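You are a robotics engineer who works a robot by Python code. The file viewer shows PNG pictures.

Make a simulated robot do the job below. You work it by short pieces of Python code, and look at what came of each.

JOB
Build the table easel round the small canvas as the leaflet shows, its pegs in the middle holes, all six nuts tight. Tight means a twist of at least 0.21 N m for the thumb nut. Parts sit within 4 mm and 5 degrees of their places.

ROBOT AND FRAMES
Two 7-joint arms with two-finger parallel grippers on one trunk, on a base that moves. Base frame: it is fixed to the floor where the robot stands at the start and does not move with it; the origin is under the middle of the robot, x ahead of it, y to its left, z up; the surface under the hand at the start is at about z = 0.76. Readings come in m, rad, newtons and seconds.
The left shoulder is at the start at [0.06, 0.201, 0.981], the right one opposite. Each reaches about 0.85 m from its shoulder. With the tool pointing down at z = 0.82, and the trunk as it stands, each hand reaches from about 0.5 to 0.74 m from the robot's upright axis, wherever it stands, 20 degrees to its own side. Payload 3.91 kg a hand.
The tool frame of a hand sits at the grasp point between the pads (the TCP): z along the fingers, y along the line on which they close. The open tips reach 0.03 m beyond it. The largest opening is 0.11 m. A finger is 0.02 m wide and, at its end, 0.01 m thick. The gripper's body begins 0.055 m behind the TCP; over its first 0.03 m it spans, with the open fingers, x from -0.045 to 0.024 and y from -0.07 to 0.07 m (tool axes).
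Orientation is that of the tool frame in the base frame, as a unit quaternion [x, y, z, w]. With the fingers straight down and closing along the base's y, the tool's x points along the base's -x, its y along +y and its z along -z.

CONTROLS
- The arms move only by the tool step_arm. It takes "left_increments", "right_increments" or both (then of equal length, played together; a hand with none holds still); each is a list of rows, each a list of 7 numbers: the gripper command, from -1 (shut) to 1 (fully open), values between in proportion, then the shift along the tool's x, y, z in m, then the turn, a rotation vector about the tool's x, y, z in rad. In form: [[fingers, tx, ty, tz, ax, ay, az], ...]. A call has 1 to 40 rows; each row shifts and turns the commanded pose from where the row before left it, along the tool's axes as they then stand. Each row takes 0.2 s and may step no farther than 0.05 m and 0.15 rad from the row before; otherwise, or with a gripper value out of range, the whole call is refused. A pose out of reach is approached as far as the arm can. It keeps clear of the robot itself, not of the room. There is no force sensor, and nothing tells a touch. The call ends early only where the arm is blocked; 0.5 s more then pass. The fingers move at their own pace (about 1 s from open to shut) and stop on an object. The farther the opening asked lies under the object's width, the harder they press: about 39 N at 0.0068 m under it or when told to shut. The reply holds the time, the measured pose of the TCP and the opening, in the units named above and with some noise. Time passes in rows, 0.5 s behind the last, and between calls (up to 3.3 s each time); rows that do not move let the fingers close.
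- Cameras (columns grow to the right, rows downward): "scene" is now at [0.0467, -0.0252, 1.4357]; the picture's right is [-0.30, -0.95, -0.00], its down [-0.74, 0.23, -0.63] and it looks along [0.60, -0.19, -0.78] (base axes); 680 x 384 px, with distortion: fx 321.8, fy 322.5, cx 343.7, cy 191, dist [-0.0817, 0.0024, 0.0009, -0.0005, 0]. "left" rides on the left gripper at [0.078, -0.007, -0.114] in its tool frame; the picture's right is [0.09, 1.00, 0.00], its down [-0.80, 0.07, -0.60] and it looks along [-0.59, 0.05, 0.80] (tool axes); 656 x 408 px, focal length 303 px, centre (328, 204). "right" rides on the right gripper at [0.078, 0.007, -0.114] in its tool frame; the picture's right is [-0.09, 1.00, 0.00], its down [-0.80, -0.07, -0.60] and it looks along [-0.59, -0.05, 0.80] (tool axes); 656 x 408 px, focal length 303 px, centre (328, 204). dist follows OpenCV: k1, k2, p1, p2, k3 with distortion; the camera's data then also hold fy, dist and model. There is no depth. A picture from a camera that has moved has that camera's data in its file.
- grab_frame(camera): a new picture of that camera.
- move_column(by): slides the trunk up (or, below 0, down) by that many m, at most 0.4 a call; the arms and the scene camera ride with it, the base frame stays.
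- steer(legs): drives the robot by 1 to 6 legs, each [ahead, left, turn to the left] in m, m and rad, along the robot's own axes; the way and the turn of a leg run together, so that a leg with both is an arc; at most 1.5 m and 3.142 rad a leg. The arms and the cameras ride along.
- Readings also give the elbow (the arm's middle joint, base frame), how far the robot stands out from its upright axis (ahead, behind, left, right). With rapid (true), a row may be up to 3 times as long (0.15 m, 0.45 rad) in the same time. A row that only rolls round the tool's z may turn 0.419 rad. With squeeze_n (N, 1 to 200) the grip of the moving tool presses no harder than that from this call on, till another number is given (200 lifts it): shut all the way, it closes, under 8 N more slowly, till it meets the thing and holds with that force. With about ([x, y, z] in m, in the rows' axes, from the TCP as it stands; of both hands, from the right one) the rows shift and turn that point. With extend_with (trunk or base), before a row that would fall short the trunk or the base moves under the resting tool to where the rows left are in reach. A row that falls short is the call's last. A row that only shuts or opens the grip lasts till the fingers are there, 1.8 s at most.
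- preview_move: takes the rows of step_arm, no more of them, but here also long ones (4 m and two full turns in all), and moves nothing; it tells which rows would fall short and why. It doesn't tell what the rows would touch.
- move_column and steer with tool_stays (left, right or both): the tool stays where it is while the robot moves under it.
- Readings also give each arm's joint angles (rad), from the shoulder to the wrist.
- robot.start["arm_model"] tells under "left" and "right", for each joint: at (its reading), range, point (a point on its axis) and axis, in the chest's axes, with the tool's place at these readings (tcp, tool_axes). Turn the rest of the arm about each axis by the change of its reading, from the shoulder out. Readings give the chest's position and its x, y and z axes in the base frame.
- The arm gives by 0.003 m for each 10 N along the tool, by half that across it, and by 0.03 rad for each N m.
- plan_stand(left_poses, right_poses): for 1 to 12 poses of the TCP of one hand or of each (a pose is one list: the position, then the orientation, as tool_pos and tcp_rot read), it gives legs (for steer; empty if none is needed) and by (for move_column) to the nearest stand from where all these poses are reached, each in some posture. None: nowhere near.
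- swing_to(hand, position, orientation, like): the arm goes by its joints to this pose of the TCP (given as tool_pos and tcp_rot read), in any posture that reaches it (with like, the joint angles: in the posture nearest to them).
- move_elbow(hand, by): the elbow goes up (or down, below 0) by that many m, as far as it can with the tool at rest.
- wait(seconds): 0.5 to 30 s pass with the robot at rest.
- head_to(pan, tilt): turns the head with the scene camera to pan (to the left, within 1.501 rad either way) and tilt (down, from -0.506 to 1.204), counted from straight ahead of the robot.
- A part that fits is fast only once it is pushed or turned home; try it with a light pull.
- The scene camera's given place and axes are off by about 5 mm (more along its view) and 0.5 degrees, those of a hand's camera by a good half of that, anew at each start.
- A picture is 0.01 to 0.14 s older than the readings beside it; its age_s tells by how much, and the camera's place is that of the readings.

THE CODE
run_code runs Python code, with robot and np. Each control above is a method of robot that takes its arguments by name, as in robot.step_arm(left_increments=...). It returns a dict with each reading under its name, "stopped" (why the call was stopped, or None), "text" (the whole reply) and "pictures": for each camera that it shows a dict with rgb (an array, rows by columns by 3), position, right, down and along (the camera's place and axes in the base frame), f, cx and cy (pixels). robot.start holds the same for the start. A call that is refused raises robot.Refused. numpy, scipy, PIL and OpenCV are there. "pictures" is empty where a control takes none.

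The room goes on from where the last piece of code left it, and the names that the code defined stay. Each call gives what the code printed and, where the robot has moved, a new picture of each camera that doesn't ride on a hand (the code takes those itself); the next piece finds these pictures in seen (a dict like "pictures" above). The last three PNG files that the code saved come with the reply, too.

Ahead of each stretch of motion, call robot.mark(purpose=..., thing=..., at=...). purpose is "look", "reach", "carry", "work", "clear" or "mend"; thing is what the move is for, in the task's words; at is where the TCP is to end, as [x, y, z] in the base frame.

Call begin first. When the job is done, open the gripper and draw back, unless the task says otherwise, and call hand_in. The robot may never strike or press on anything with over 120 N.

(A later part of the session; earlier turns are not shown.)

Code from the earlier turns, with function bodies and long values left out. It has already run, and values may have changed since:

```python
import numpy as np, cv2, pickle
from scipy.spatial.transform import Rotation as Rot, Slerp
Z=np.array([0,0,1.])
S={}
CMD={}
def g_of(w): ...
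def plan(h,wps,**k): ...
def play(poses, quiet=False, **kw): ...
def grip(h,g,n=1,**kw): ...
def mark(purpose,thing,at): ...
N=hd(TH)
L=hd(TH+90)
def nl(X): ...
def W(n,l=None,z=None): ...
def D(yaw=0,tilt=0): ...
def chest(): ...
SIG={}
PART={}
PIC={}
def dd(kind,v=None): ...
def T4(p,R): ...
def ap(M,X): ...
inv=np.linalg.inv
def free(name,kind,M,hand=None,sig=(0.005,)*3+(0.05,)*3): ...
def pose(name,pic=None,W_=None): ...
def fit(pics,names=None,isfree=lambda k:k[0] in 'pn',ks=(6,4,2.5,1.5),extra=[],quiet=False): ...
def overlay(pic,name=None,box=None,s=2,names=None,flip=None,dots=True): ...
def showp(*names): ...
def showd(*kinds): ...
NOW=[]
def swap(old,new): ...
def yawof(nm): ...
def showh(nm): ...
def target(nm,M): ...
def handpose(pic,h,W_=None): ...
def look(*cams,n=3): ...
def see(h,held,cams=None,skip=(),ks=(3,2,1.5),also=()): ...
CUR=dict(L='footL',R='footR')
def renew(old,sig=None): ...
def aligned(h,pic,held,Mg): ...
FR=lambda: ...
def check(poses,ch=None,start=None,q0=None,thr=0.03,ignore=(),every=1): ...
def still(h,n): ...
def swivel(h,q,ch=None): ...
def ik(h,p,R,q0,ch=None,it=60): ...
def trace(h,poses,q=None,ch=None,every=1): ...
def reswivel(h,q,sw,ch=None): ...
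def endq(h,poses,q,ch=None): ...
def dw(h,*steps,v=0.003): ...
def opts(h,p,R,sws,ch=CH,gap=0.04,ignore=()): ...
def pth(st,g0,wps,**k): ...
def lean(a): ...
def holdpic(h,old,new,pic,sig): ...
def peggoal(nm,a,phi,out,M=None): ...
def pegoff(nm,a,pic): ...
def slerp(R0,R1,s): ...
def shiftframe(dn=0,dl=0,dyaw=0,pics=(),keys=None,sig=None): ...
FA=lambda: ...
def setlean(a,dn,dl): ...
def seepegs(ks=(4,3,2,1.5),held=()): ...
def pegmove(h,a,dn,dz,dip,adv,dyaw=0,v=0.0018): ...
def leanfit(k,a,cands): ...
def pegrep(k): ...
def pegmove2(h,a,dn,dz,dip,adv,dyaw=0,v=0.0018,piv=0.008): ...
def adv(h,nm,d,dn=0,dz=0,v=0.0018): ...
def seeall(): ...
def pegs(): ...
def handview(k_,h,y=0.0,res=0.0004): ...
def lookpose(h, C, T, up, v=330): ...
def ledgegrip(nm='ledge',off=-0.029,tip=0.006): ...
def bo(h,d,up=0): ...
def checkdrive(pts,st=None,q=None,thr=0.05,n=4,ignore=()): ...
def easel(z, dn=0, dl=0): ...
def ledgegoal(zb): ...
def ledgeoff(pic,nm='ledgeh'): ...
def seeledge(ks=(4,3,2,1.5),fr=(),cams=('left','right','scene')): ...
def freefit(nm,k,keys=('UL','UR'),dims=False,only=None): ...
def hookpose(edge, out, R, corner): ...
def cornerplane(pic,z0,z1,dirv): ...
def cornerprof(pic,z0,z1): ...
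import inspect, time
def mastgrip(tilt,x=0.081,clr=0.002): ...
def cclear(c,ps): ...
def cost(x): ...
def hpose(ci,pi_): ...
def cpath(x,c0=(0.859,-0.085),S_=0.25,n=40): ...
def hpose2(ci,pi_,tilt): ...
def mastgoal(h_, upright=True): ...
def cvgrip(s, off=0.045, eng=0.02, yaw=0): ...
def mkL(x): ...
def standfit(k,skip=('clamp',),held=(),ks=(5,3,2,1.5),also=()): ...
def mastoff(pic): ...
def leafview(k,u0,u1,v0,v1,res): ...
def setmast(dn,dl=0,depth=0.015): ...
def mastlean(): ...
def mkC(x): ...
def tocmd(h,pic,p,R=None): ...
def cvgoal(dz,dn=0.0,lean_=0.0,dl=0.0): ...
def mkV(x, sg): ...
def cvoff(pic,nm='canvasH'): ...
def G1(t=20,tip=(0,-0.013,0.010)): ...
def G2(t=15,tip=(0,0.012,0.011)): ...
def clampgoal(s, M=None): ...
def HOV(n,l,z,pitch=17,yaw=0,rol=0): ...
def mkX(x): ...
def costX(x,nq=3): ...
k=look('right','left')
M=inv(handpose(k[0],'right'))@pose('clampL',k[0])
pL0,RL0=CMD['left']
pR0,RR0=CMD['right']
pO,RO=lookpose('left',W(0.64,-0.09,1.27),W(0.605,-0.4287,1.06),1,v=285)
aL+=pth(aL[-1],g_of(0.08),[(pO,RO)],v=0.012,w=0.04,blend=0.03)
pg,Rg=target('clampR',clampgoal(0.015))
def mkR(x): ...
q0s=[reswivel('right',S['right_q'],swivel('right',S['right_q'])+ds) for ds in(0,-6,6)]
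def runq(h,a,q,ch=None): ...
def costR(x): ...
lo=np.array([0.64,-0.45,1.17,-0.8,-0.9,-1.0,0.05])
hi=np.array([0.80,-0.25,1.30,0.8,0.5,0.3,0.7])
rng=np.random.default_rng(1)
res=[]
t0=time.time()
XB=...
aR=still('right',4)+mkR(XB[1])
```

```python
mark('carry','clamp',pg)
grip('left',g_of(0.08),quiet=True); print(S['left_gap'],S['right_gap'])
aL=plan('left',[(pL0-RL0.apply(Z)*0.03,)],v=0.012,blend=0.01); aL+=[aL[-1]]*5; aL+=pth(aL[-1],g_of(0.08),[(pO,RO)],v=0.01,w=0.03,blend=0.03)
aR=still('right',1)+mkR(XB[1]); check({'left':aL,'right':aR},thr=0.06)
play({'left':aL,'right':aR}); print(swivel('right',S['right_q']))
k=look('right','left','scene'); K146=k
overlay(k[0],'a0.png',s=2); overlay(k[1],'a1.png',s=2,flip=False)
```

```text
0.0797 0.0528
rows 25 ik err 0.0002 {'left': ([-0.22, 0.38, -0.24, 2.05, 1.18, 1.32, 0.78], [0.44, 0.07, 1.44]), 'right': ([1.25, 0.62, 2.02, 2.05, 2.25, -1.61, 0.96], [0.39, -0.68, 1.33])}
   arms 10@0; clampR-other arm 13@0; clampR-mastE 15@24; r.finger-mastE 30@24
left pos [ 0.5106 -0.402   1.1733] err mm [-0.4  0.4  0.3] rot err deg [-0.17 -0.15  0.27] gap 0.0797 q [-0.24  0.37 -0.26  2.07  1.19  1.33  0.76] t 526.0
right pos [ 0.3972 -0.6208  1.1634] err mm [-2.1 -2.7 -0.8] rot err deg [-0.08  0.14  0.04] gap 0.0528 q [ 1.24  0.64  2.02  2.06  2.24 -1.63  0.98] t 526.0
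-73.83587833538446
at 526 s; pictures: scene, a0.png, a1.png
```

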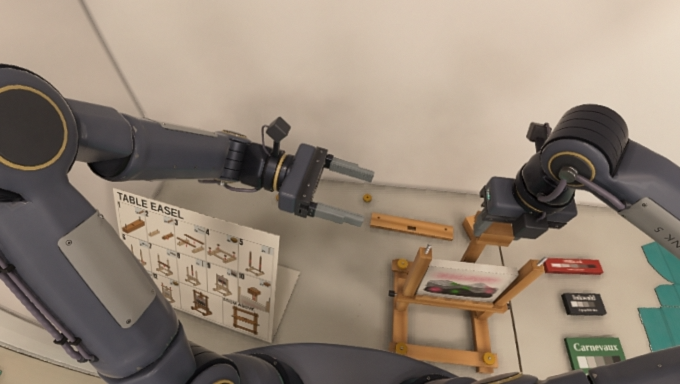

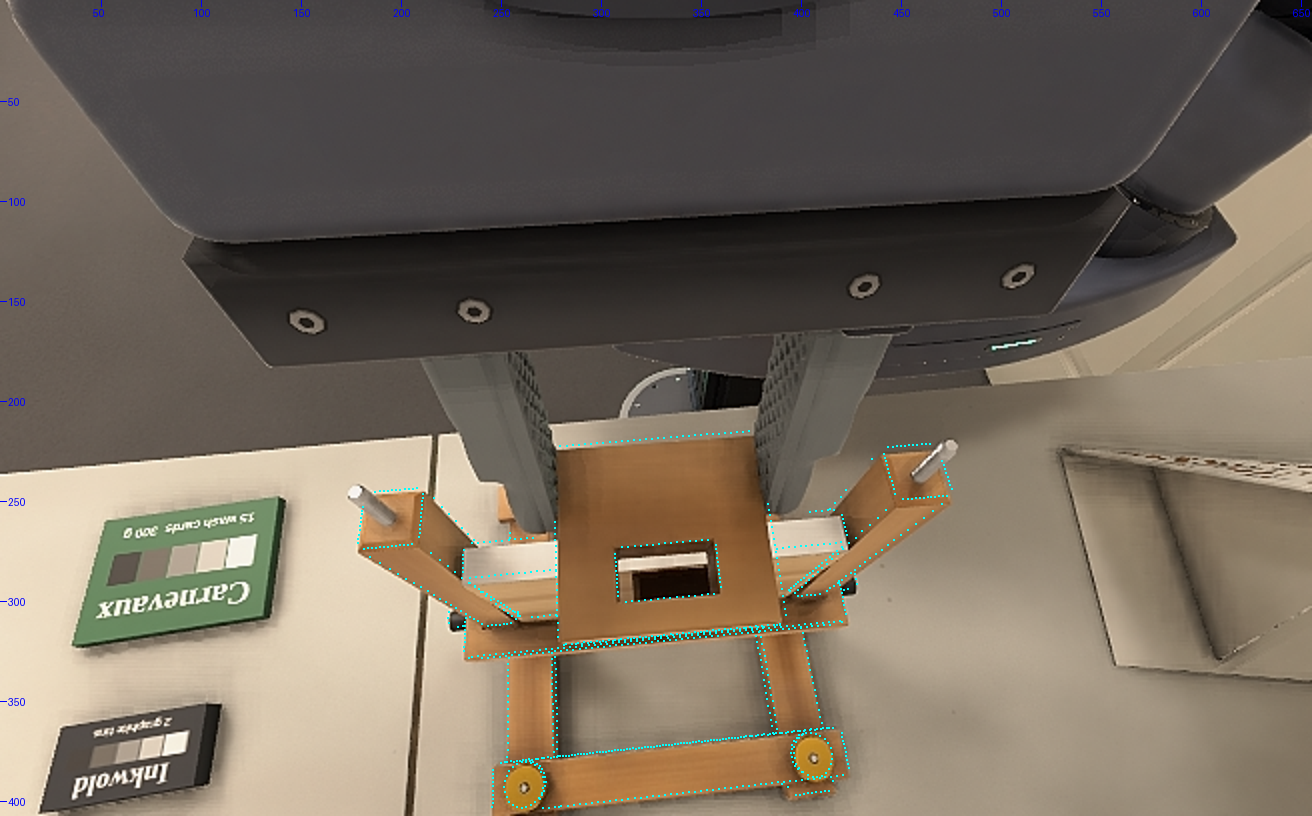

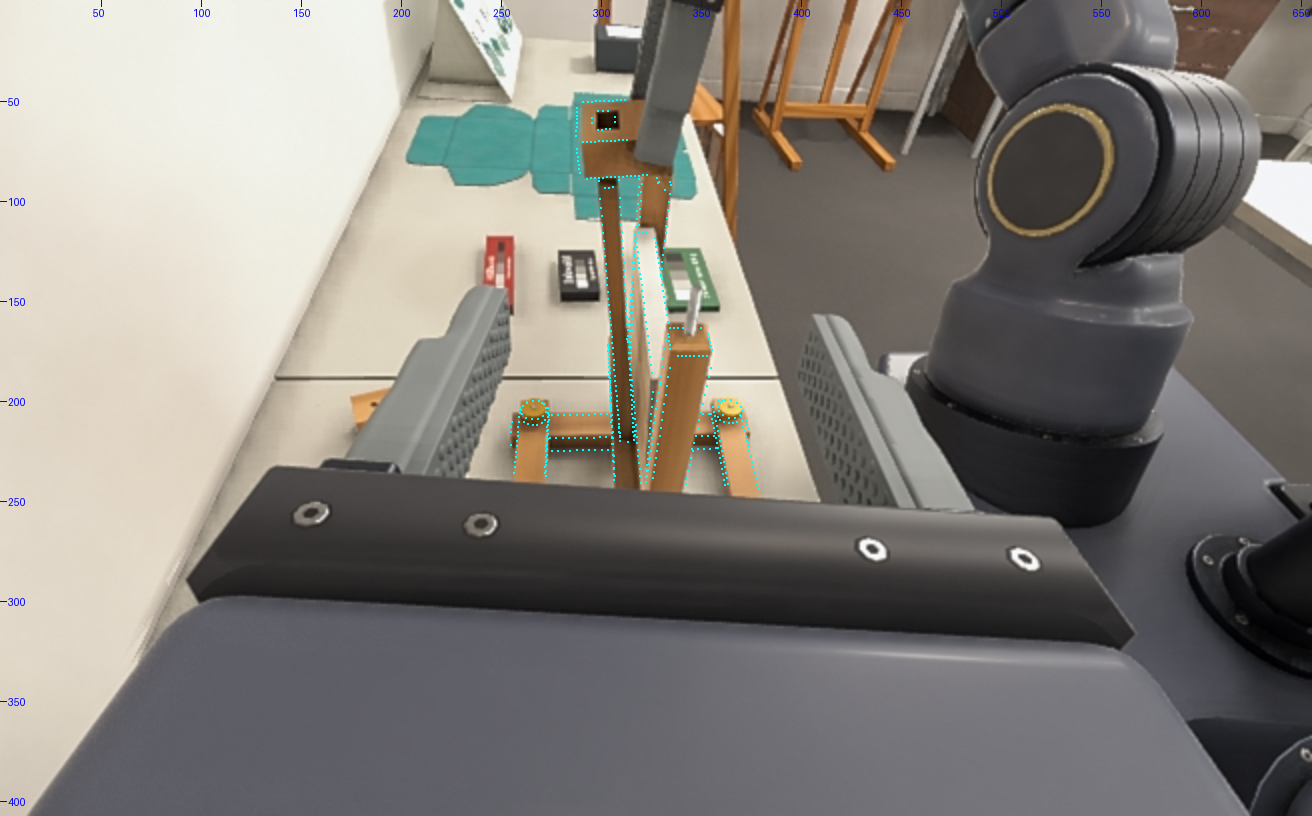

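```python
def renewall(keys,k):
    mp={}
    for a in keys: o=CUR[a]; mp[o]=renew(o)
    for p in k: PIC[p]['parts']=[mp.get(x,x) for x in PIC[p]['parts']]
    return ['p:'+x for x in mp.values()]
fr=renewall(['M','CV','UL','UR'],k)
fit(k,isfree=lambda q:q[0]=='n',ks=(4,2.5,1.5))
fit(k,isfree=lambda q:q[0]=='n' or q in fr+['p:clampR'],ks=(3,2,1.5)); showh('clampR'); mastlean(); cvoff(k[0],CUR['CV']); lean('UL'); lean('UR')
def cloff(pic):
    M=pose('clampR',pic); Mm=pose(CUR['M']); dm=dd('mast'); dc=dd('clamp'); X=inv(Mm)@M; c=ap(X,[0,dc['sy'],dc['H']])-[dm['L']/2,0,dm['H']/2]
    print('slot mouth - mast top (n,l,along) mm',(np.array([-c[2],c[1],c[0]])*1000).round(2),'tilt n,l',np.degrees([X[2,2],-X[1,2]]).round(2),'yaw',np.degrees(-X[2,0]).round(2)); return np.array([-c[2],c[1],c[0]])*1000
print(nl(pose(CUR['M'])[:3,:3].T)); cloff(k[0])
overlay(k[0],'a0.png',box=(270,205,400,330),s=7); overlay(k[1],'a1.png',box=(270,35,370,135),s=8,flip=False)
```

```text
right146 464 med|r| 0.52; left146 351 med|r| 0.31; scene146 442 med|r| 0.29; 
right146 510 med|r| 0.29; left146 353 med|r| 0.18; scene146 442 med|r| 0.22; 
clampR in hand [15.74  0.27 25.2 ] axes [[0.0026, 1.0, 0.0034], [-0.9681, 0.0034, -0.2506], [-0.2506, -0.0026, 0.9681]] moved [ 0.27  0.31  3.06  5.77 -0.85  0.66] sd [0.07 0.08 0.27 6.99 2.61 2.59]
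mast foot [ 0.5985 -0.4281  0.8689] top [ 0.625  -0.4282  1.1091] lean [ 6.28 -0.02]
bottom corners (n,l,z in ledge) mm [[-3.4, 83.8, 0.1], [-3.6, -85.5, 0.8]] lean [ 2.   -0.03]
UL foot [ 0.5839 -0.3287  0.7801] top [ 0.5842 -0.3293  1.0716] lean deg [ 0.06 -0.12] yaw -0.2
UR foot [ 0.5833 -0.5288  0.7796] top [ 0.5831 -0.5285  1.0711] lean deg [-0.04  0.05] yaw -0.23
[[ 0.1096 -0.0003  0.994 ]
 [ 0.0039  1.     -0.0001]
 [-0.994   0.0038  0.1096]]
slot mouth - mast top (n,l,along) mm [-2.56 -3.66  9.79] tilt n,l [-0.37 -0.19] yaw 0.06
at 526 s; pictures: a0.png, a1.png
```

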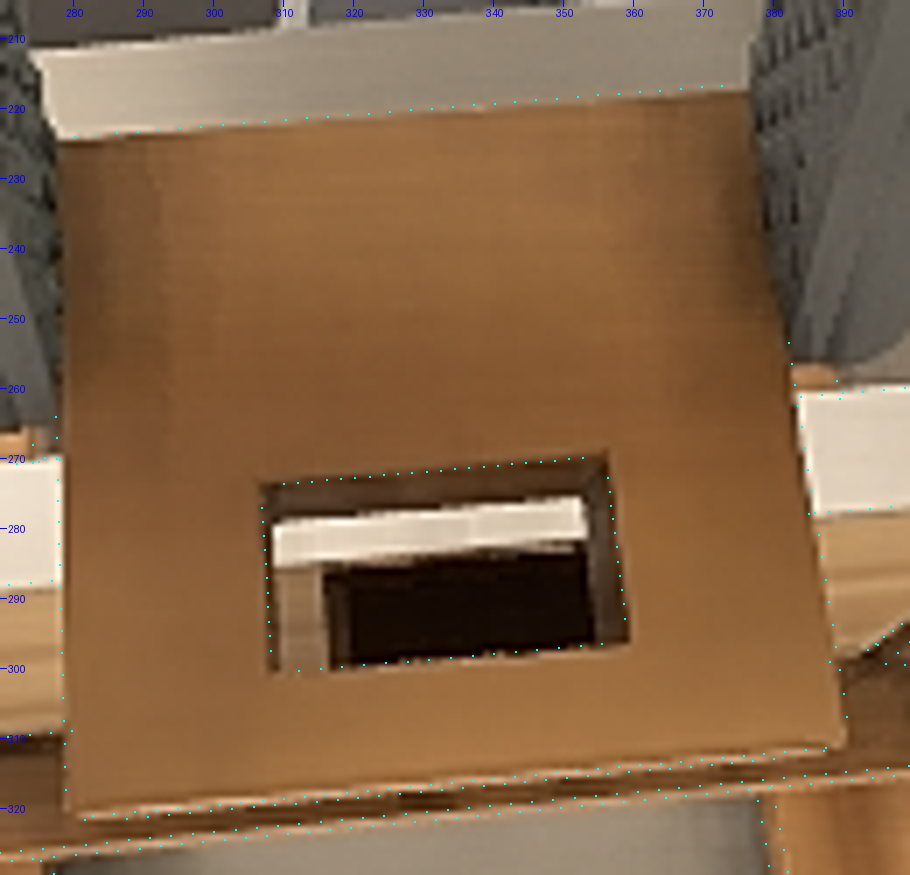

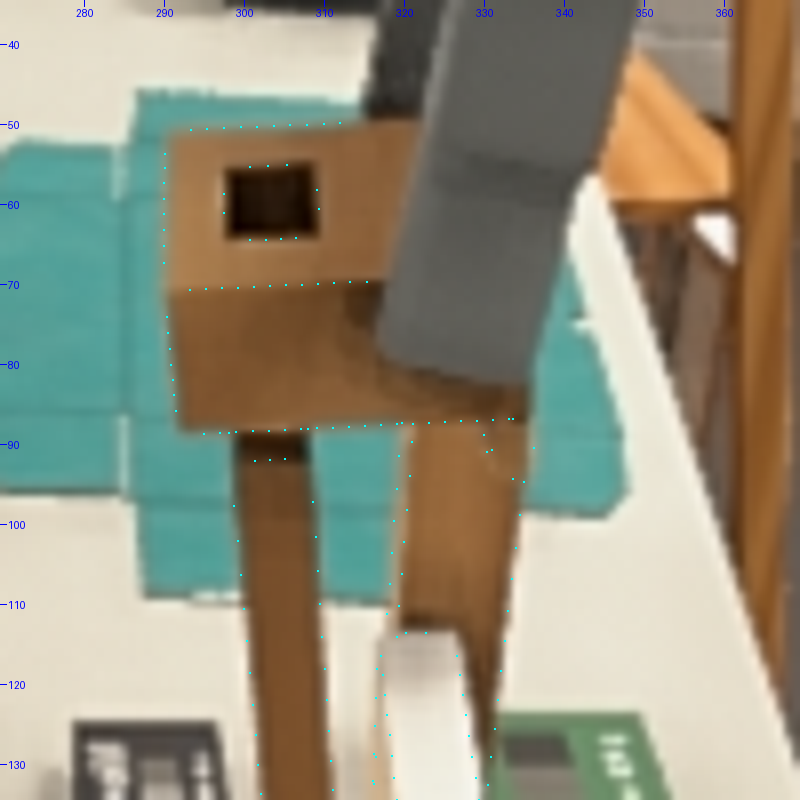

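```python
play({'right':dw('right',(2.56-0.7,3.5,-6.6),v=0.003)},quiet=True)
k=see('right',None,cams=('right','left','scene'),ks=(3,2,1.5),also=[CUR['M']]); o=cloff(k[0])
overlay(k[0],'a0.png',box=(290,255,380,320),s=10)
```

```text
right147 503 med|r| 0.28; left147 344 med|r| 0.19; scene147 431 med|r| 0.22; 
right147 | -cam [-2.53  0.35  0.99] [ 0.02 -0.04 -0.06] | -read [-2.69 -0.08 -0.89] [ 0.13  0.04 -0.12] | -cmd [-2.3  -1.43 -1.64] [0.1  0.16 0.04] sd [0.12 0.15 0.14]
slot mouth - mast top (n,l,along) mm [-0.98  1.35  3.62] tilt n,l [-0.58 -0.15] yaw 0.01
at 527 s; pictures: scene, a0.png
```

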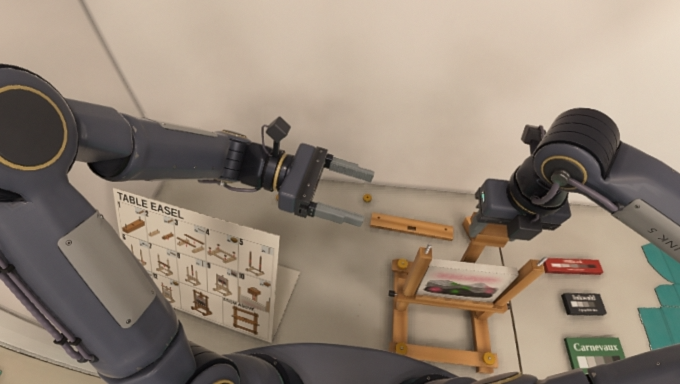

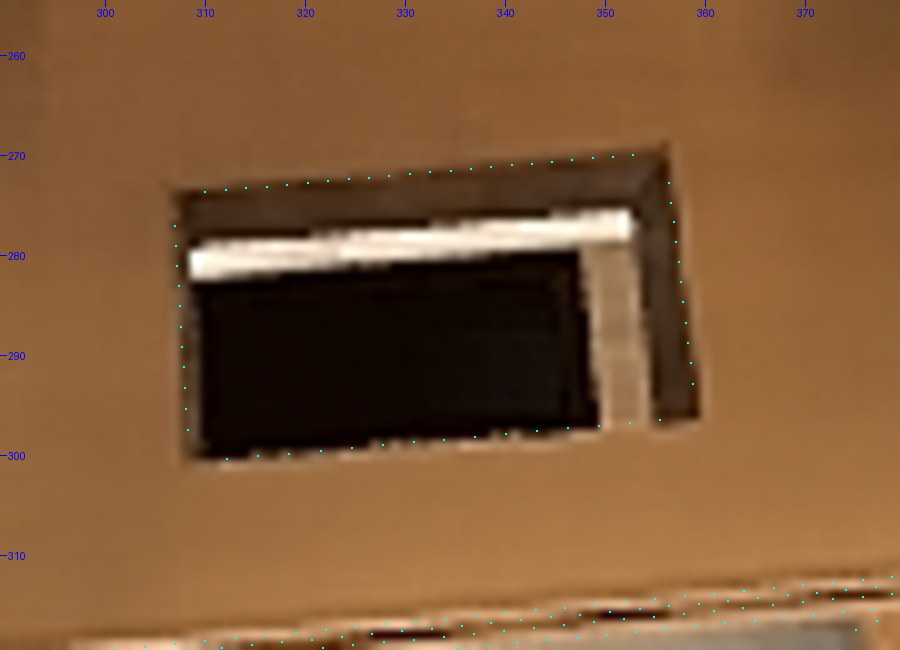

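```python
play({'right':dw('right',(0.8,-1.5,-2.2),v=0.002)},quiet=True)
k=see('right',None,cams=('right','left','scene'),ks=(3,2,1.5),also=[CUR['M']]); o=cloff(k[0])
overlay(k[0],'a0.png',box=(290,255,380,320),s=10)
```

```text
right148 511 med|r| 0.27; left148 344 med|r| 0.18; scene148 429 med|r| 0.22; 
right148 | -cam [-1.79 -0.51 -0.05] [ 0.05 -0.04 -0.04] | -read [-0.8  -0.06 -1.63] [ 0.01  0.12 -0.14] | -cmd [-1.48 -0.88 -2.18] [0.12 0.16 0.03] sd [0.11 0.14 0.13]
slot mouth - mast top (n,l,along) mm [0.99 0.34 1.09] tilt n,l [-0.54 -0.19] yaw 0.0
at 528 s; pictures: scene, a0.png
```

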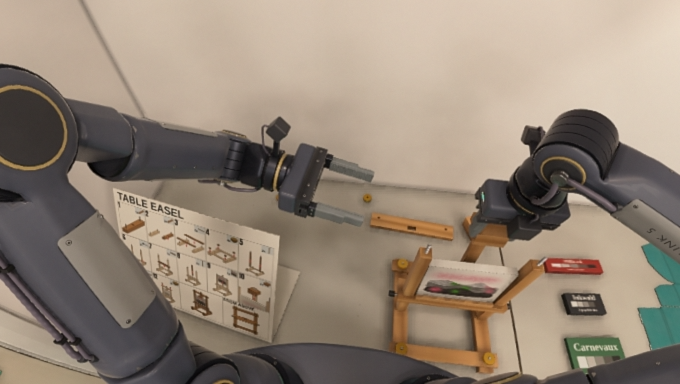

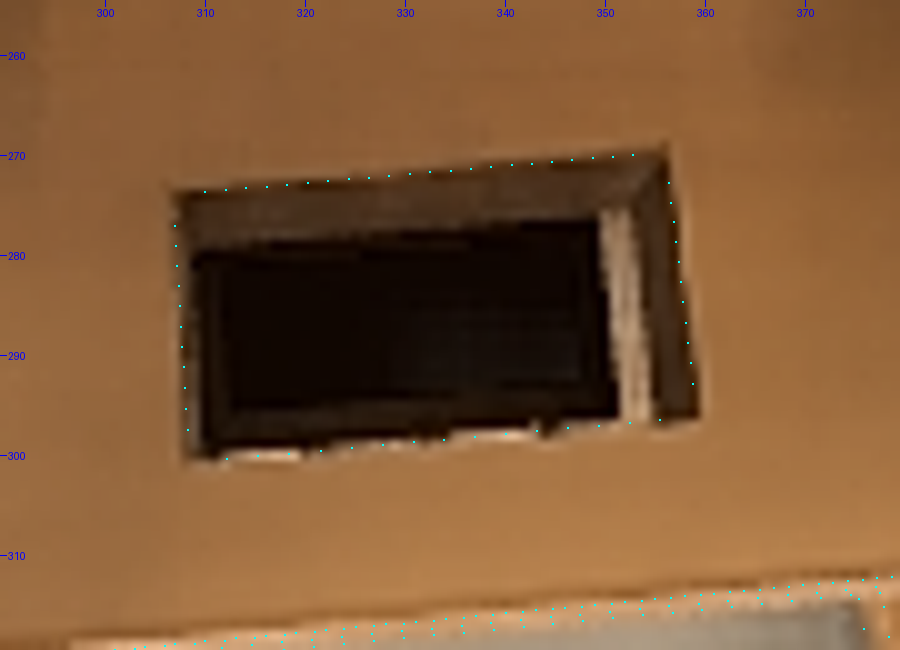

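```python
mark('work','clamp down the mast',CMD['right'][0]+W(-0.02,0,-0.088))
play({'right':dw('right',(-0.8,-0.6,-3),(-1.8,-0.7,-12),v=0.0025)},quiet=True)
k=see('right',None,cams=('right','left','scene'),ks=(3,2,1.5),also=[CUR['M']]); o=cloff(k[0]); mastlean()
overlay(k[0],'a0.png',box=(290,255,380,320),s=7); overlay(k[1],'a1.png',box=(270,45,370,145),s=6,flip=False)
```

```text
right149 535 med|r| 0.31; left149 336 med|r| 0.18; scene149 425 med|r| 0.24; 
right149 | -cam [-2.04 -0.21 -0.65] [ 0.01  0.06 -0.04] | -read [-2.04 -0.3  -0.04] [ 0.03  0.12 -0.16] | -cmd [-1.8  -1.73 -1.39] [0.14 0.15 0.01] sd [0.11 0.13 0.12]
slot mouth - mast top (n,l,along) mm [  0.13  -1.12 -10.29] tilt n,l [-0.57 -0.22] yaw -0.0
mast foot [ 0.5985 -0.428   0.8693] top [ 0.6251 -0.4283  1.1094] lean [ 6.33 -0.07]
at 529 s; pictures: scene, a0.png, a1.png
```

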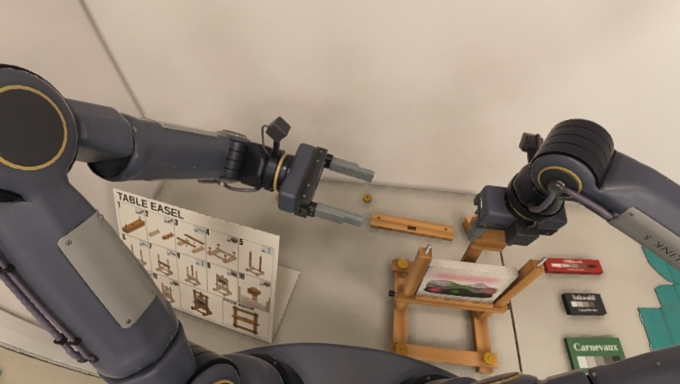

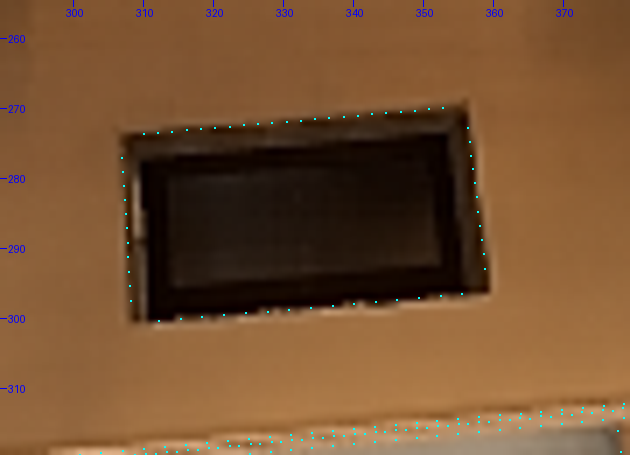

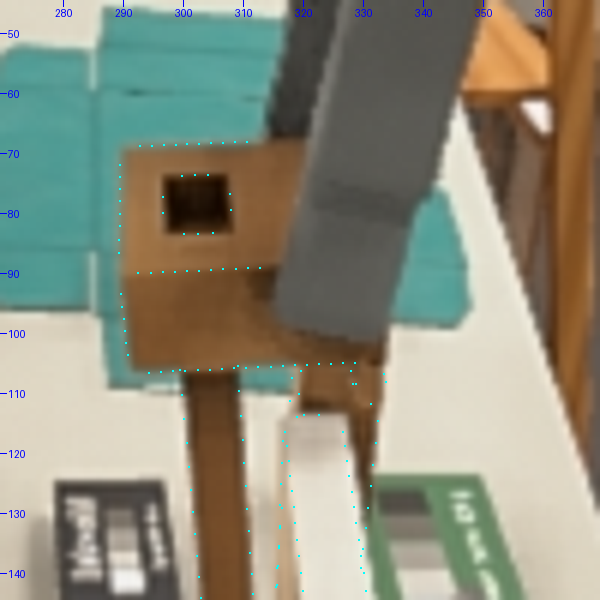

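```python
def mastat(ln):
    M=pose(CUR['M']); dm=dd('mast'); piv=ap(M,[-dm['L']/2+0.008,0,dm['H']/2]); cur=np.arcsin(M[:3,0]@N); Rr=Rot.from_rotvec(L*(np.radians(ln)-cur)); return T4(piv-Rr.apply(piv),Rr)@M
Mc=pose(CUR['CV']); dc=dd('canvas'); ctop=ap(Mc,[[0,dc['W']/2,dc['H']],[0,dc['W']/2,0]]); print('canvas top front/back',nl(ctop))
M2=mastat(2.7); s_end=(ctop[0,2]-ap(M2,[dd('mast')['L']/2,0,0.0057])[2]); print(s_end)
G=clampgoal(s_end,M2); d_=dd('clamp'); print('lip inner',nl(ap(G,[0,d_['W']/2-d_['lw'],d_['H']+d_['lh']])))
wps=[aligned('right',k[0],'clampR',clampgoal(s,mastat(ln))) for s,ln in((-0.02,6.0),(-0.04,4.5),(-0.06,3.0),(s_end+0.014,2.7))]
aR=plan('right',wps,v=0.007,w=0.03,blend=0.007); check({'right':aR},thr=0.03,ignore=(CUR['M'],))
play({'right':aR},quiet=True)
old=CUR['M']; Mn=mastat(2.7); renew(old,sig=np.array([0.001,0.002,0.002,0.01,0.02,0.02])); PART[CUR['M']]['M']=Mn
k=see('right',None,cams=('right','left','scene'),ks=(3,2,1.5),also=[CUR['M'],CUR['CV']]); o=cloff(k[0]); mastlean(); cvoff(k[0],CUR['CV'])
overlay(k[0],'a0.png',s=1); overlay(k[1],'a1.png',box=(270,80,380,200),s=7,flip=False)
```

```text
canvas top front/back [[ 0.5834 -0.4302  1.0254]
 [ 0.5982 -0.4302  1.0249]]
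-0.085183913086182
lip inner [ 0.5779 -0.4281  1.0181]
rows 11 ik err 0.0002 {'right': ([1.29, 0.7, 1.92, 2.32, 2.07, -1.42, 1.11], [0.39, -0.7, 1.3])}
   clampR-canvasE_94 9@10; r.finger-canvasE_94 26@10
right150 649 med|r| 0.25; left150 247 med|r| 0.19; scene150 343 med|r| 0.24; 
right150 | -cam [-1.94 -0.21 -0.27] [-0.06  0.07 -0.06] | -read [-0.83 -0.09 -0.8 ] [-0.07  0.08 -0.2 ] | -cmd [-1.54 -1.24 -2.23] [0.25 0.03 0.03] sd [0.07 0.09 0.08]
slot mouth - mast top (n,l,along) mm [  0.95   1.49 -71.18] tilt n,l [ 0.18 -0.99] yaw -0.04
mast foot [ 0.5992 -0.4316  0.8686] top [ 0.6093 -0.4281  1.11  ] lean [2.39 0.82]
bottom corners (n,l,z in ledge) mm [[-2.6, 83.9, -0.4], [-3.1, -85.4, 0.1]] lean [ 1.33 -0.07]
at 532 s; pictures: scene, a0.png, a1.png
```

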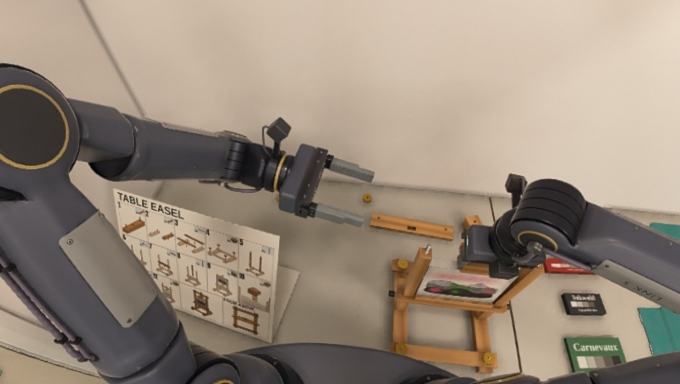

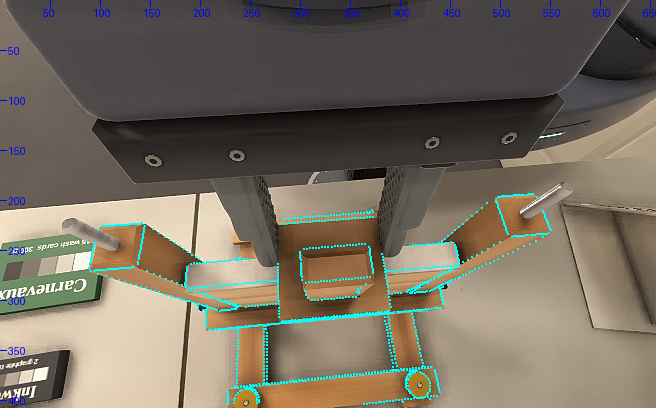

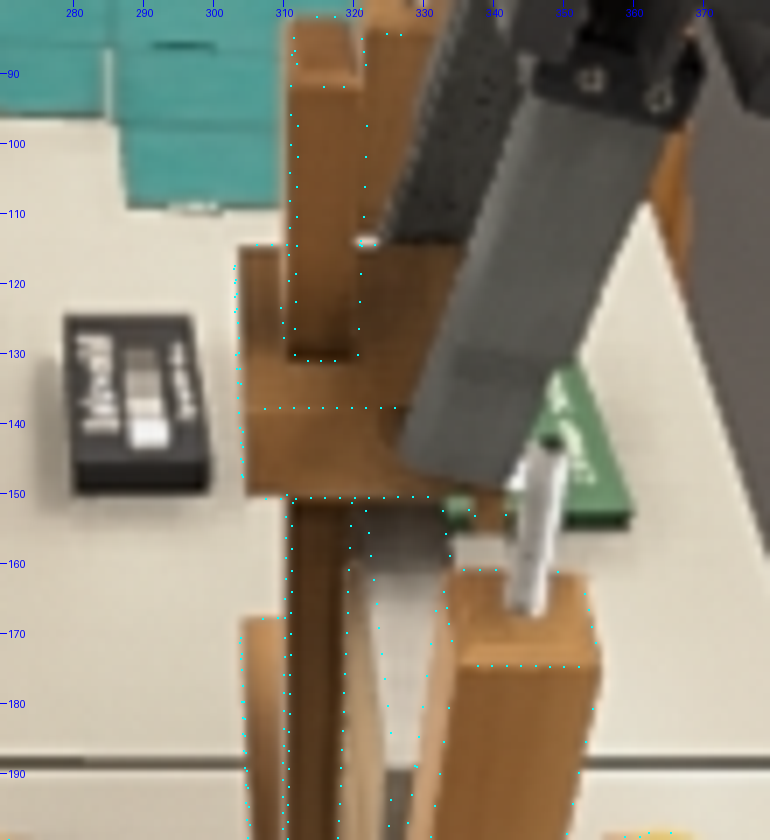

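```python
def clgap(pic,nm='clampR'):
    d_=dd('clamp'); dc=dd('canvas'); X=inv(pose(CUR['CV']))@pose(nm,pic); u=ap(X,[[s*d_['L']/2,0.008,d_['H']] for s in(-1,1)]); l_=ap(X,[0,d_['W']/2-d_['lw'],d_['H']+d_['lh']])
    print('underside above canvas top',((u[:,1]-dc['W']/2)*1000).round(2),'lip before face',round((l_[2]-dc['H'])*1000,2),'underside z',ap(pose(nm,pic),[0,0.008,d_['H']])[2]); return (u[:,1]-dc['W']/2).mean()*1000
g_=clgap(k[0])
play({'right':dw('right',(-0.6,0,-g_-0.8),v=0.003)},quiet=True)
k=see('right',None,cams=('right','left','scene'),ks=(3,2,1.5),also=[CUR['M'],CUR['CV']]); clgap(k[0]); mastlean(); K151=k
overlay(k[1],'a1.png',box=(270,80,380,200),s=7,flip=False)
```

```text
underside above canvas top [15.1 15. ] lip before face 3.7 underside z 1.0395858634831692
right151 649 med|r| 0.27; left151 238 med|r| 0.20; scene151 326 med|r| 0.24; 
right151 | -cam [-1.7  -0.81  0.08] [ 0.02 -0.01  0.  ] | -read [-1.39  0.35 -0.99] [-0.08  0.08 -0.  ] | -cmd [ 0.06 -1.47 -1.57] [ 0.27 -0.09  0.09] sd [0.06 0.08 0.07]
underside above canvas top [0.84 0.64] lip before face 2.18 underside z 1.0244148087952472
mast foot [ 0.5991 -0.4298  0.8682] top [ 0.6089 -0.4284  1.1096] lean [2.31 0.33]
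at 533 s; pictures: scene, a1.png
```

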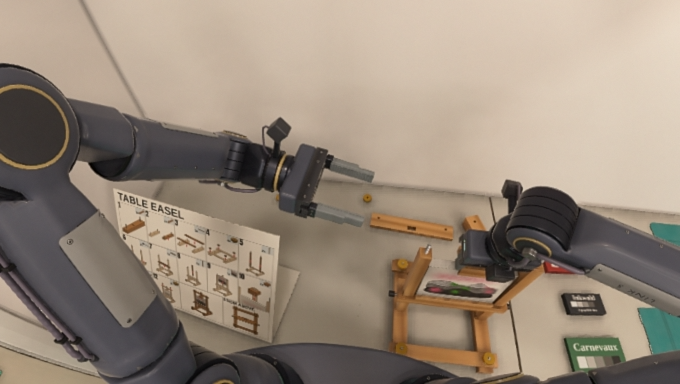

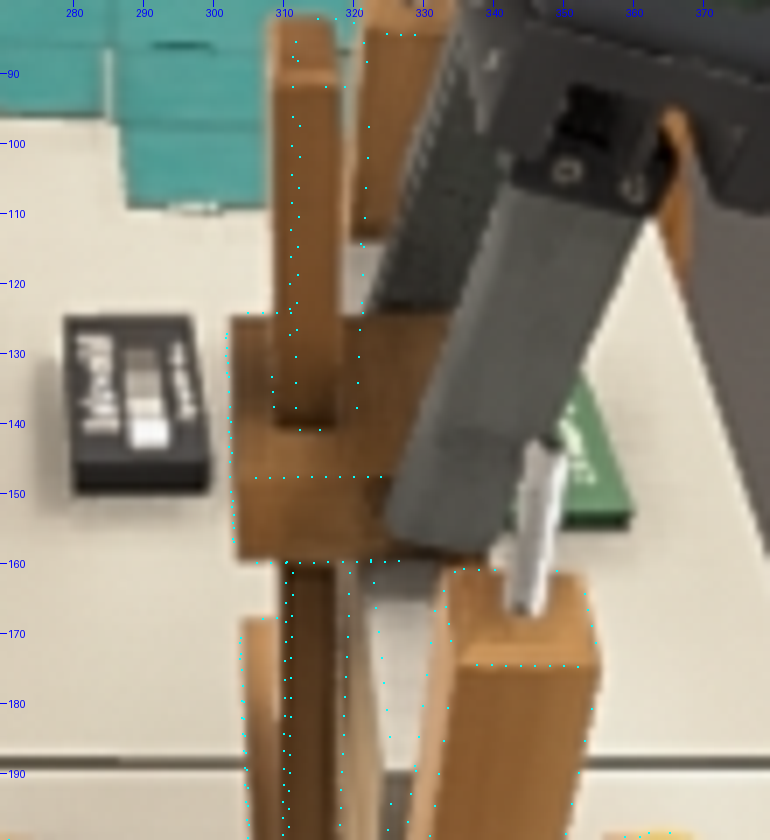

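```python
pR0,RR0=CMD['right']; pL0,RL0=CMD['left']
mark('clear','clamp',pR0+Z*0.1); grip('right',g_of(0.075),quiet=True)
free('clampE','clamp',pose('clampR',K151[0]),sig=[0.002,0.01,0.002,0.05,0.01,0.01]); swap('clampR','clampE'); CUR['CL']='clampE'
k=look('right','left','scene'); K152=k
overlay(k[0],'a0.png',box=(150,150,500,408),s=3); overlay(k[1],'a1.png',box=(270,70,380,250),s=5,flip=False)
showd('bar')
def bargrip(off=0.037,t=-10,clr=0.0025):
    R=D(yawof('bar'),t); tip=ap(pose('bar'),[-off,0,clr+0.011*np.sin(np.radians(abs(t)))]); return tip-R.apply(Z)*0.03,R
pg,Rg=bargrip(); print(nl(pg)); opts('left',pg,Rg,(10,30),ch=chest(),gap=0.065,ignore=('bar',))
for C_,v_ in[((0.64,-0.73,1.19),230),((0.68,-0.70,1.19),230),((0.70,-0.66,1.2),250)]:
    p,R=lookpose('right',W(*C_),W(0.585,-0.52,1.08),-1,v=v_); print('obs',C_,nl(p),nl(R.apply(Z))); opts('right',p,R,(-60,-85),ch=chest(),gap=0.075)
```

```text
bar L=243.8 W=43.9 H=13.5 hx=100.0 hy=-7.1 rh=3.7 sy=9.4 sl=25.0 sw=13.1
[ 0.8282 -0.3887  0.792 ]
   sw 10 [-0.54  1.75 -0.13  0.48 -0.02  1.02  2.04] elbow [ 0.61 -0.19  1.13] [(70, 'elbow-upL_95'), (71, 'fore-upL_95')] chest 0.328
   sw 30 [-0.45  1.75  0.2   0.48 -0.41  1.03  2.14] elbow [ 0.62 -0.17  1.13] [(79, 'body-footL_71'), (82, 'elbow-leaflet')] chest 0.328
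   sw 30 [-0.45  1.75  0.2   0.48  2.74 -1.04 -1.  ] elbow [ 0.62 -0.17  1.13] [(79, 'body-footL_71'), (82, 'elbow-leaflet')] chest 0.328
obs (0.64, -0.73, 1.19) [ 0.6148 -0.6062  1.1338] [-0.1328  0.5072 -0.8515]
   sw -60 [ 1.56  0.59  1.45  1.54 -0.41  1.67 -1.89] elbow [ 0.33 -0.69  1.33] [(126, 'body-upR_96'), (160, 'wrist-upR_96')] chest 0.273
   sw -60 [ 1.55  0.59  1.45  1.54  2.73 -1.67  1.26] elbow [ 0.33 -0.69  1.33] [(126, 'body-upR_96'), (160, 'wrist-upR_96')] chest 0.273
   sw -85 [ 1.54  0.88  1.76  1.54 -0.67  1.83 -1.61] elbow [ 0.34 -0.74  1.25] [(126, 'body-upR_96'), (160, 'wrist-upR_96')] chest 0.273
   sw -85 [ 1.54  0.88  1.76  1.54  2.48 -1.83  1.53] elbow [ 0.34 -0.74  1.25] [(126, 'body-upR_96'), (160, 'wrist-upR_96')] chest 0.273
obs (0.68, -0.7, 1.19) [ 0.628  -0.5865  1.1305] [-0.2341  0.4436 -0.8651]
   sw -60 [ 1.38  0.6   1.36  1.52 -0.46  1.73 -2.  ] elbow [ 0.36 -0.69  1.33] [(117, 'body-upR_96'), (149, 'wrist-upR_96')] chest 0.274
   sw -60 [ 1.38  0.6   1.36  1.52  2.68 -1.73  1.14] elbow [ 0.37 -0.69  1.33] [(117, 'body-upR_96'), (149, 'wrist-upR_96')] chest 0.274
   sw -85 [ 1.4   0.89  1.7   1.52 -0.71  1.9  -1.74] elbow [ 0.38 -0.73  1.25] [(117, 'body-upR_96'), (149, 'wrist-upR_96')] chest 0.274
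   sw -85 [ 1.4   0.89  1.7   1.52  2.43 -1.9   1.41] elbow [ 0.38 -0.73  1.25] [(117, 'body-upR_96'), (149, 'wrist-upR_96')] chest 0.274
obs (0.7, -0.66, 1.2) [ 0.6272 -0.5604  1.1375] [-0.3049  0.3711 -0.8771]
   sw -60 [ 1.28  0.58  1.36  1.55 -0.49  1.77 -2.09] elbow [ 0.38 -0.68  1.34] [(112, 'body-upR_96'), (130, 'body-mastE_97')] chest 0.270
   sw -60 [ 1.28  0.59  1.36  1.55  2.65 -1.77  1.05] elbow [ 0.38 -0.68  1.34] [(112, 'body-upR_96'), (130, 'body-mastE_97')] chest 0.270
   sw -85 [ 1.3   0.88  1.7   1.55 -0.71  1.95 -1.82] elbow [ 0.4  -0.72  1.25] [(112, 'body-upR_96'), (130, 'body-mastE_97')] chest 0.270
   sw -85 [ 1.3   0.88  1.7   1.55  2.43 -1.95  1.33] elbow [ 0.4  -0.72  1.25] [(112, 'body-upR_96'), (130, 'body-mastE_97')] chest 0.270
at 534 s; pictures: scene, a0.png, a1.png
```

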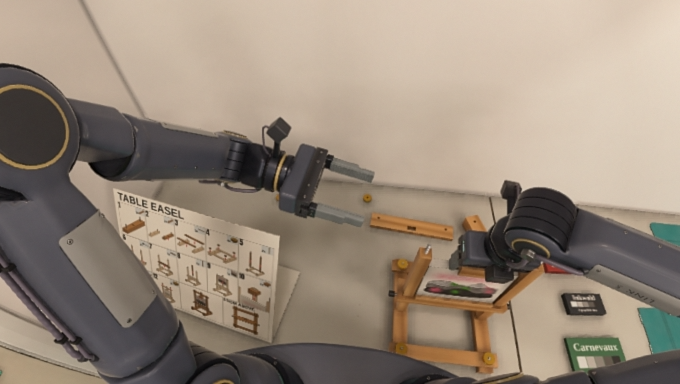

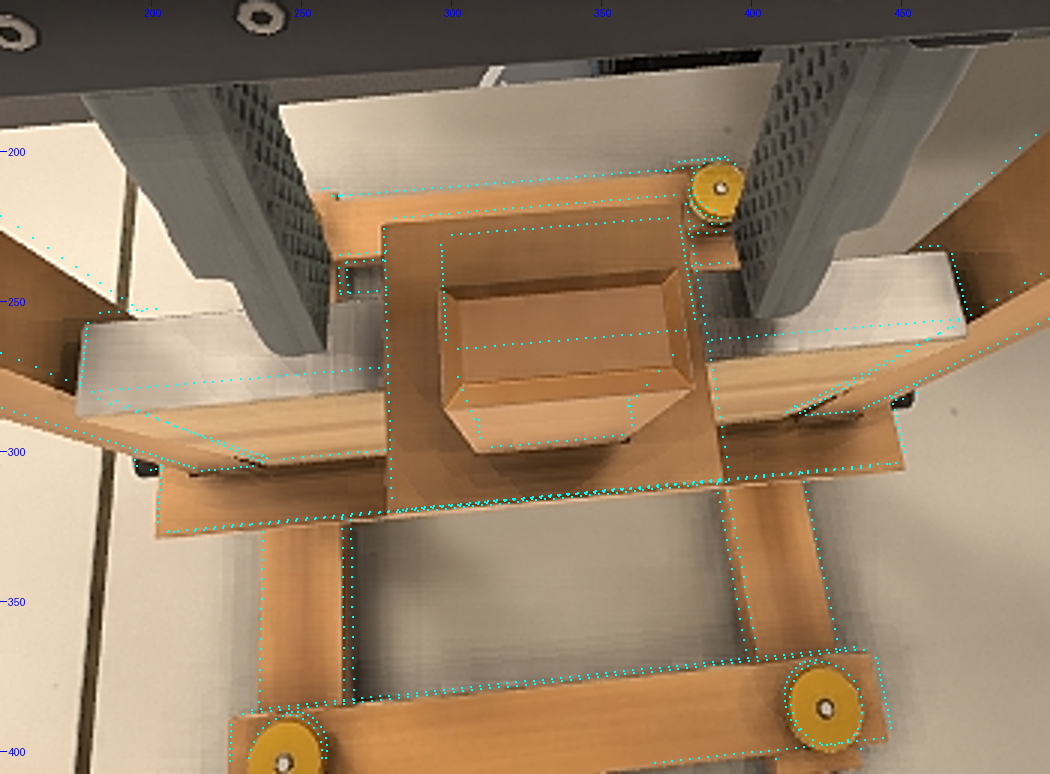

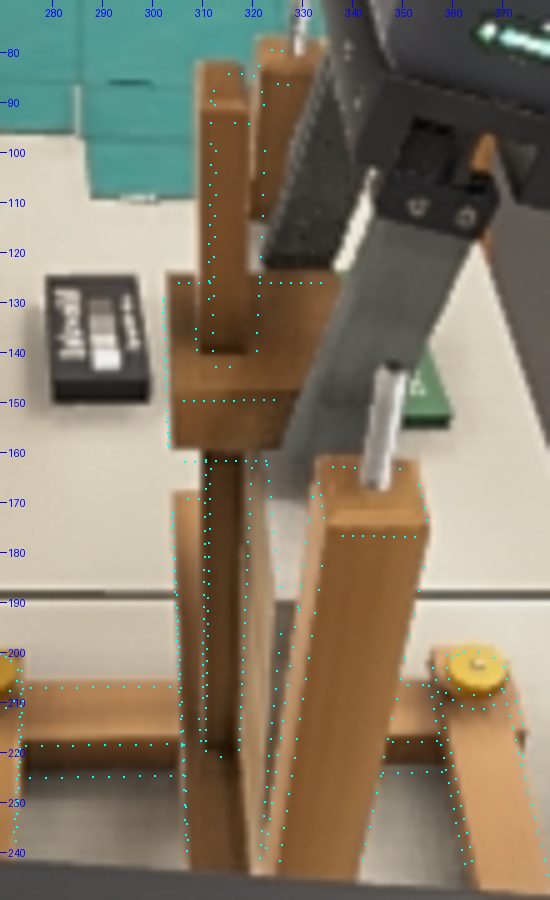

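```python
k=K152; fr=renewall(['M','CV'],k); setmast(3.1)
SIG['p:'+CUR['CV']]=np.array([0.001,0.0005,0.002,0.02,0.005,0.005]); SIG['d:canvas'][:]=0.002
fit(k,names=[x for x in NOW if x not in(CUR['M'],CUR['CV'],'clampE')],isfree=lambda q:q[0]=='n',ks=(4,2.5,1.5))
fit(k,isfree=lambda q:q[0]=='n' or q in fr+['p:clampE','d:canvas'],ks=(8,6,4,2.5,1.5)); mastlean(); cvoff(k[0],CUR['CV']); clgap(k[0],'clampE'); showd('canvas'); showp('clampE')
overlay(k[0],'a0.png',box=(150,150,500,408),s=3)
pO,RO=lookpose('right',W(0.65,-0.725,1.19),W(0.585,-0.52,1.08),-1,v=230)
aR=plan('right',[(pR0+W(-0.008,0,0.05),),(pR0+W(-0.01,-0.01,0.11),),(pO+W(-0.01,0.03,0.025),slerp(RR0,RO,0.8)),(pO,RO)],v=0.025,w=0.1,blend=0.04)
pg,Rg=bargrip(); hov=pg+Z*0.04
aL=plan('left',[(W(0.76,-0.22,1.05),slerp(RL0,Rg,0.55)),(hov+W(-0.005,0.03,0.05),slerp(RL0,Rg,0.95),g_of(0.07)),(hov,Rg)],v=0.035,w=0.13,blend=0.06)
check({'left':aL,'right':aR},thr=0.06); trace('left',aL,None,None,3); trace('right',aR,None,None,3);
```

```text
right152 485 med|r| 0.21; left152 160 med|r| 0.17; scene152 290 med|r| 0.24; 
right152 767 med|r| 0.23; left152 261 med|r| 0.17; scene152 317 med|r| 0.21; 
mast foot [ 0.5988 -0.4283  0.8685] top [ 0.6126 -0.4282  1.1098] lean [3.27 0.03]
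bottom corners (n,l,z in ledge) mm [[-4.4, 84.1, -0.8], [-4.4, -85.6, -0.0]] lean [ 2.24 -0.  ]
underside above canvas top [0.98 0.96] lip before face 2.36 underside z 1.024531480254124
canvas L=169.6 W=139.5 H=17.3
clampE [ 0.5987 -0.4278  1.0437] ypr [-90.24   0.02 177.74] sd [ 0.1  0.1  0.2 11.7  6.9  4.4]
rows 21 ik err 0.0001 {'left': ([-0.7, 1.7, -0.64, 0.57, 0.59, 1.08, 1.88], [0.58, -0.23, 1.17]), 'right': ([1.52, 0.79, 1.66, 1.53, 2.54, -1.79, 1.42], [0.34, -0.72, 1.27])}
   r.finger-clampE 9@0; r.finger-canvasE_99 20@0; r.finger-mastE_98 25@0; r.body-mastE_98 26@0; r.finger-upL_95 28@0; l.finger-bar 32@15; r.finger-upR_96 34@0; l-table 42@15; r.body-upL_95 47@0; l.elbow-upL_95 48@15; l.fore-upL_95 52@15; r.body-upR_96 53@0; r.wrist-mastE_98 57@0
  0 [-0.25  0.4  -0.27  2.03  1.17  1.31  0.78] 15 0.0000 [0.44 0.06 1.44]
  3 [-0.36  0.58 -0.32  1.79  0.98  1.12  0.96] 10 0.0000 [0.49 0.02 1.42]
  6 [-0.51  0.83 -0.41  1.52  0.8   1.    1.2 ] 2 0.0000 [ 0.54 -0.05  1.39]
  9 [-0.64  1.11 -0.47  1.3   0.72  0.91  1.4 ] -6 0.0000 [ 0.56 -0.13  1.34]
  12 [-0.72  1.45 -0.58  0.92  0.63  0.98  1.69] -16 0.0001 [ 0.57 -0.2   1.25]
  15 [-0.7   1.7  -0.64  0.57  0.59  1.08  1.88] -21 0.0000 [ 0.58 -0.23  1.17]
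  0 [ 1.28  0.71  1.89  2.34  2.04 -1.4   1.13] -71 0.0000 [ 0.39 -0.7   1.3 ]
  3 [ 1.35  0.67  2.14  2.21  2.21 -1.58  1.05] -75 0.0000 [ 0.38 -0.7   1.31]
  6 [ 1.41  0.68  2.18  2.07  2.29 -1.69  1.05] -79 0.0000 [ 0.36 -0.7   1.31]
  9 [ 1.48  0.7   2.08  1.96  2.34 -1.72  1.11] -80 0.0000 [ 0.35 -0.71  1.3 ]
  12 [ 1.52  0.71  1.97  1.83  2.4  -1.75  1.18] -80 0.0000 [ 0.34 -0.71  1.3 ]
  15 [ 1.53  0.73  1.84  1.69  2.47 -1.78  1.27] -79 0.0000 [ 0.34 -0.71  1.29]
  18 [ 1.52  0.77  1.71  1.57  2.52 -1.8   1.37] -78 0.0000 [ 0.34 -0.72  1.28]
  20 [ 1.52  0.79  1.66  1.53  2.54 -1.79  1.42] -77 0.0001 [ 0.34 -0.72  1.27]
at 534 s; pictures: a0.png
```

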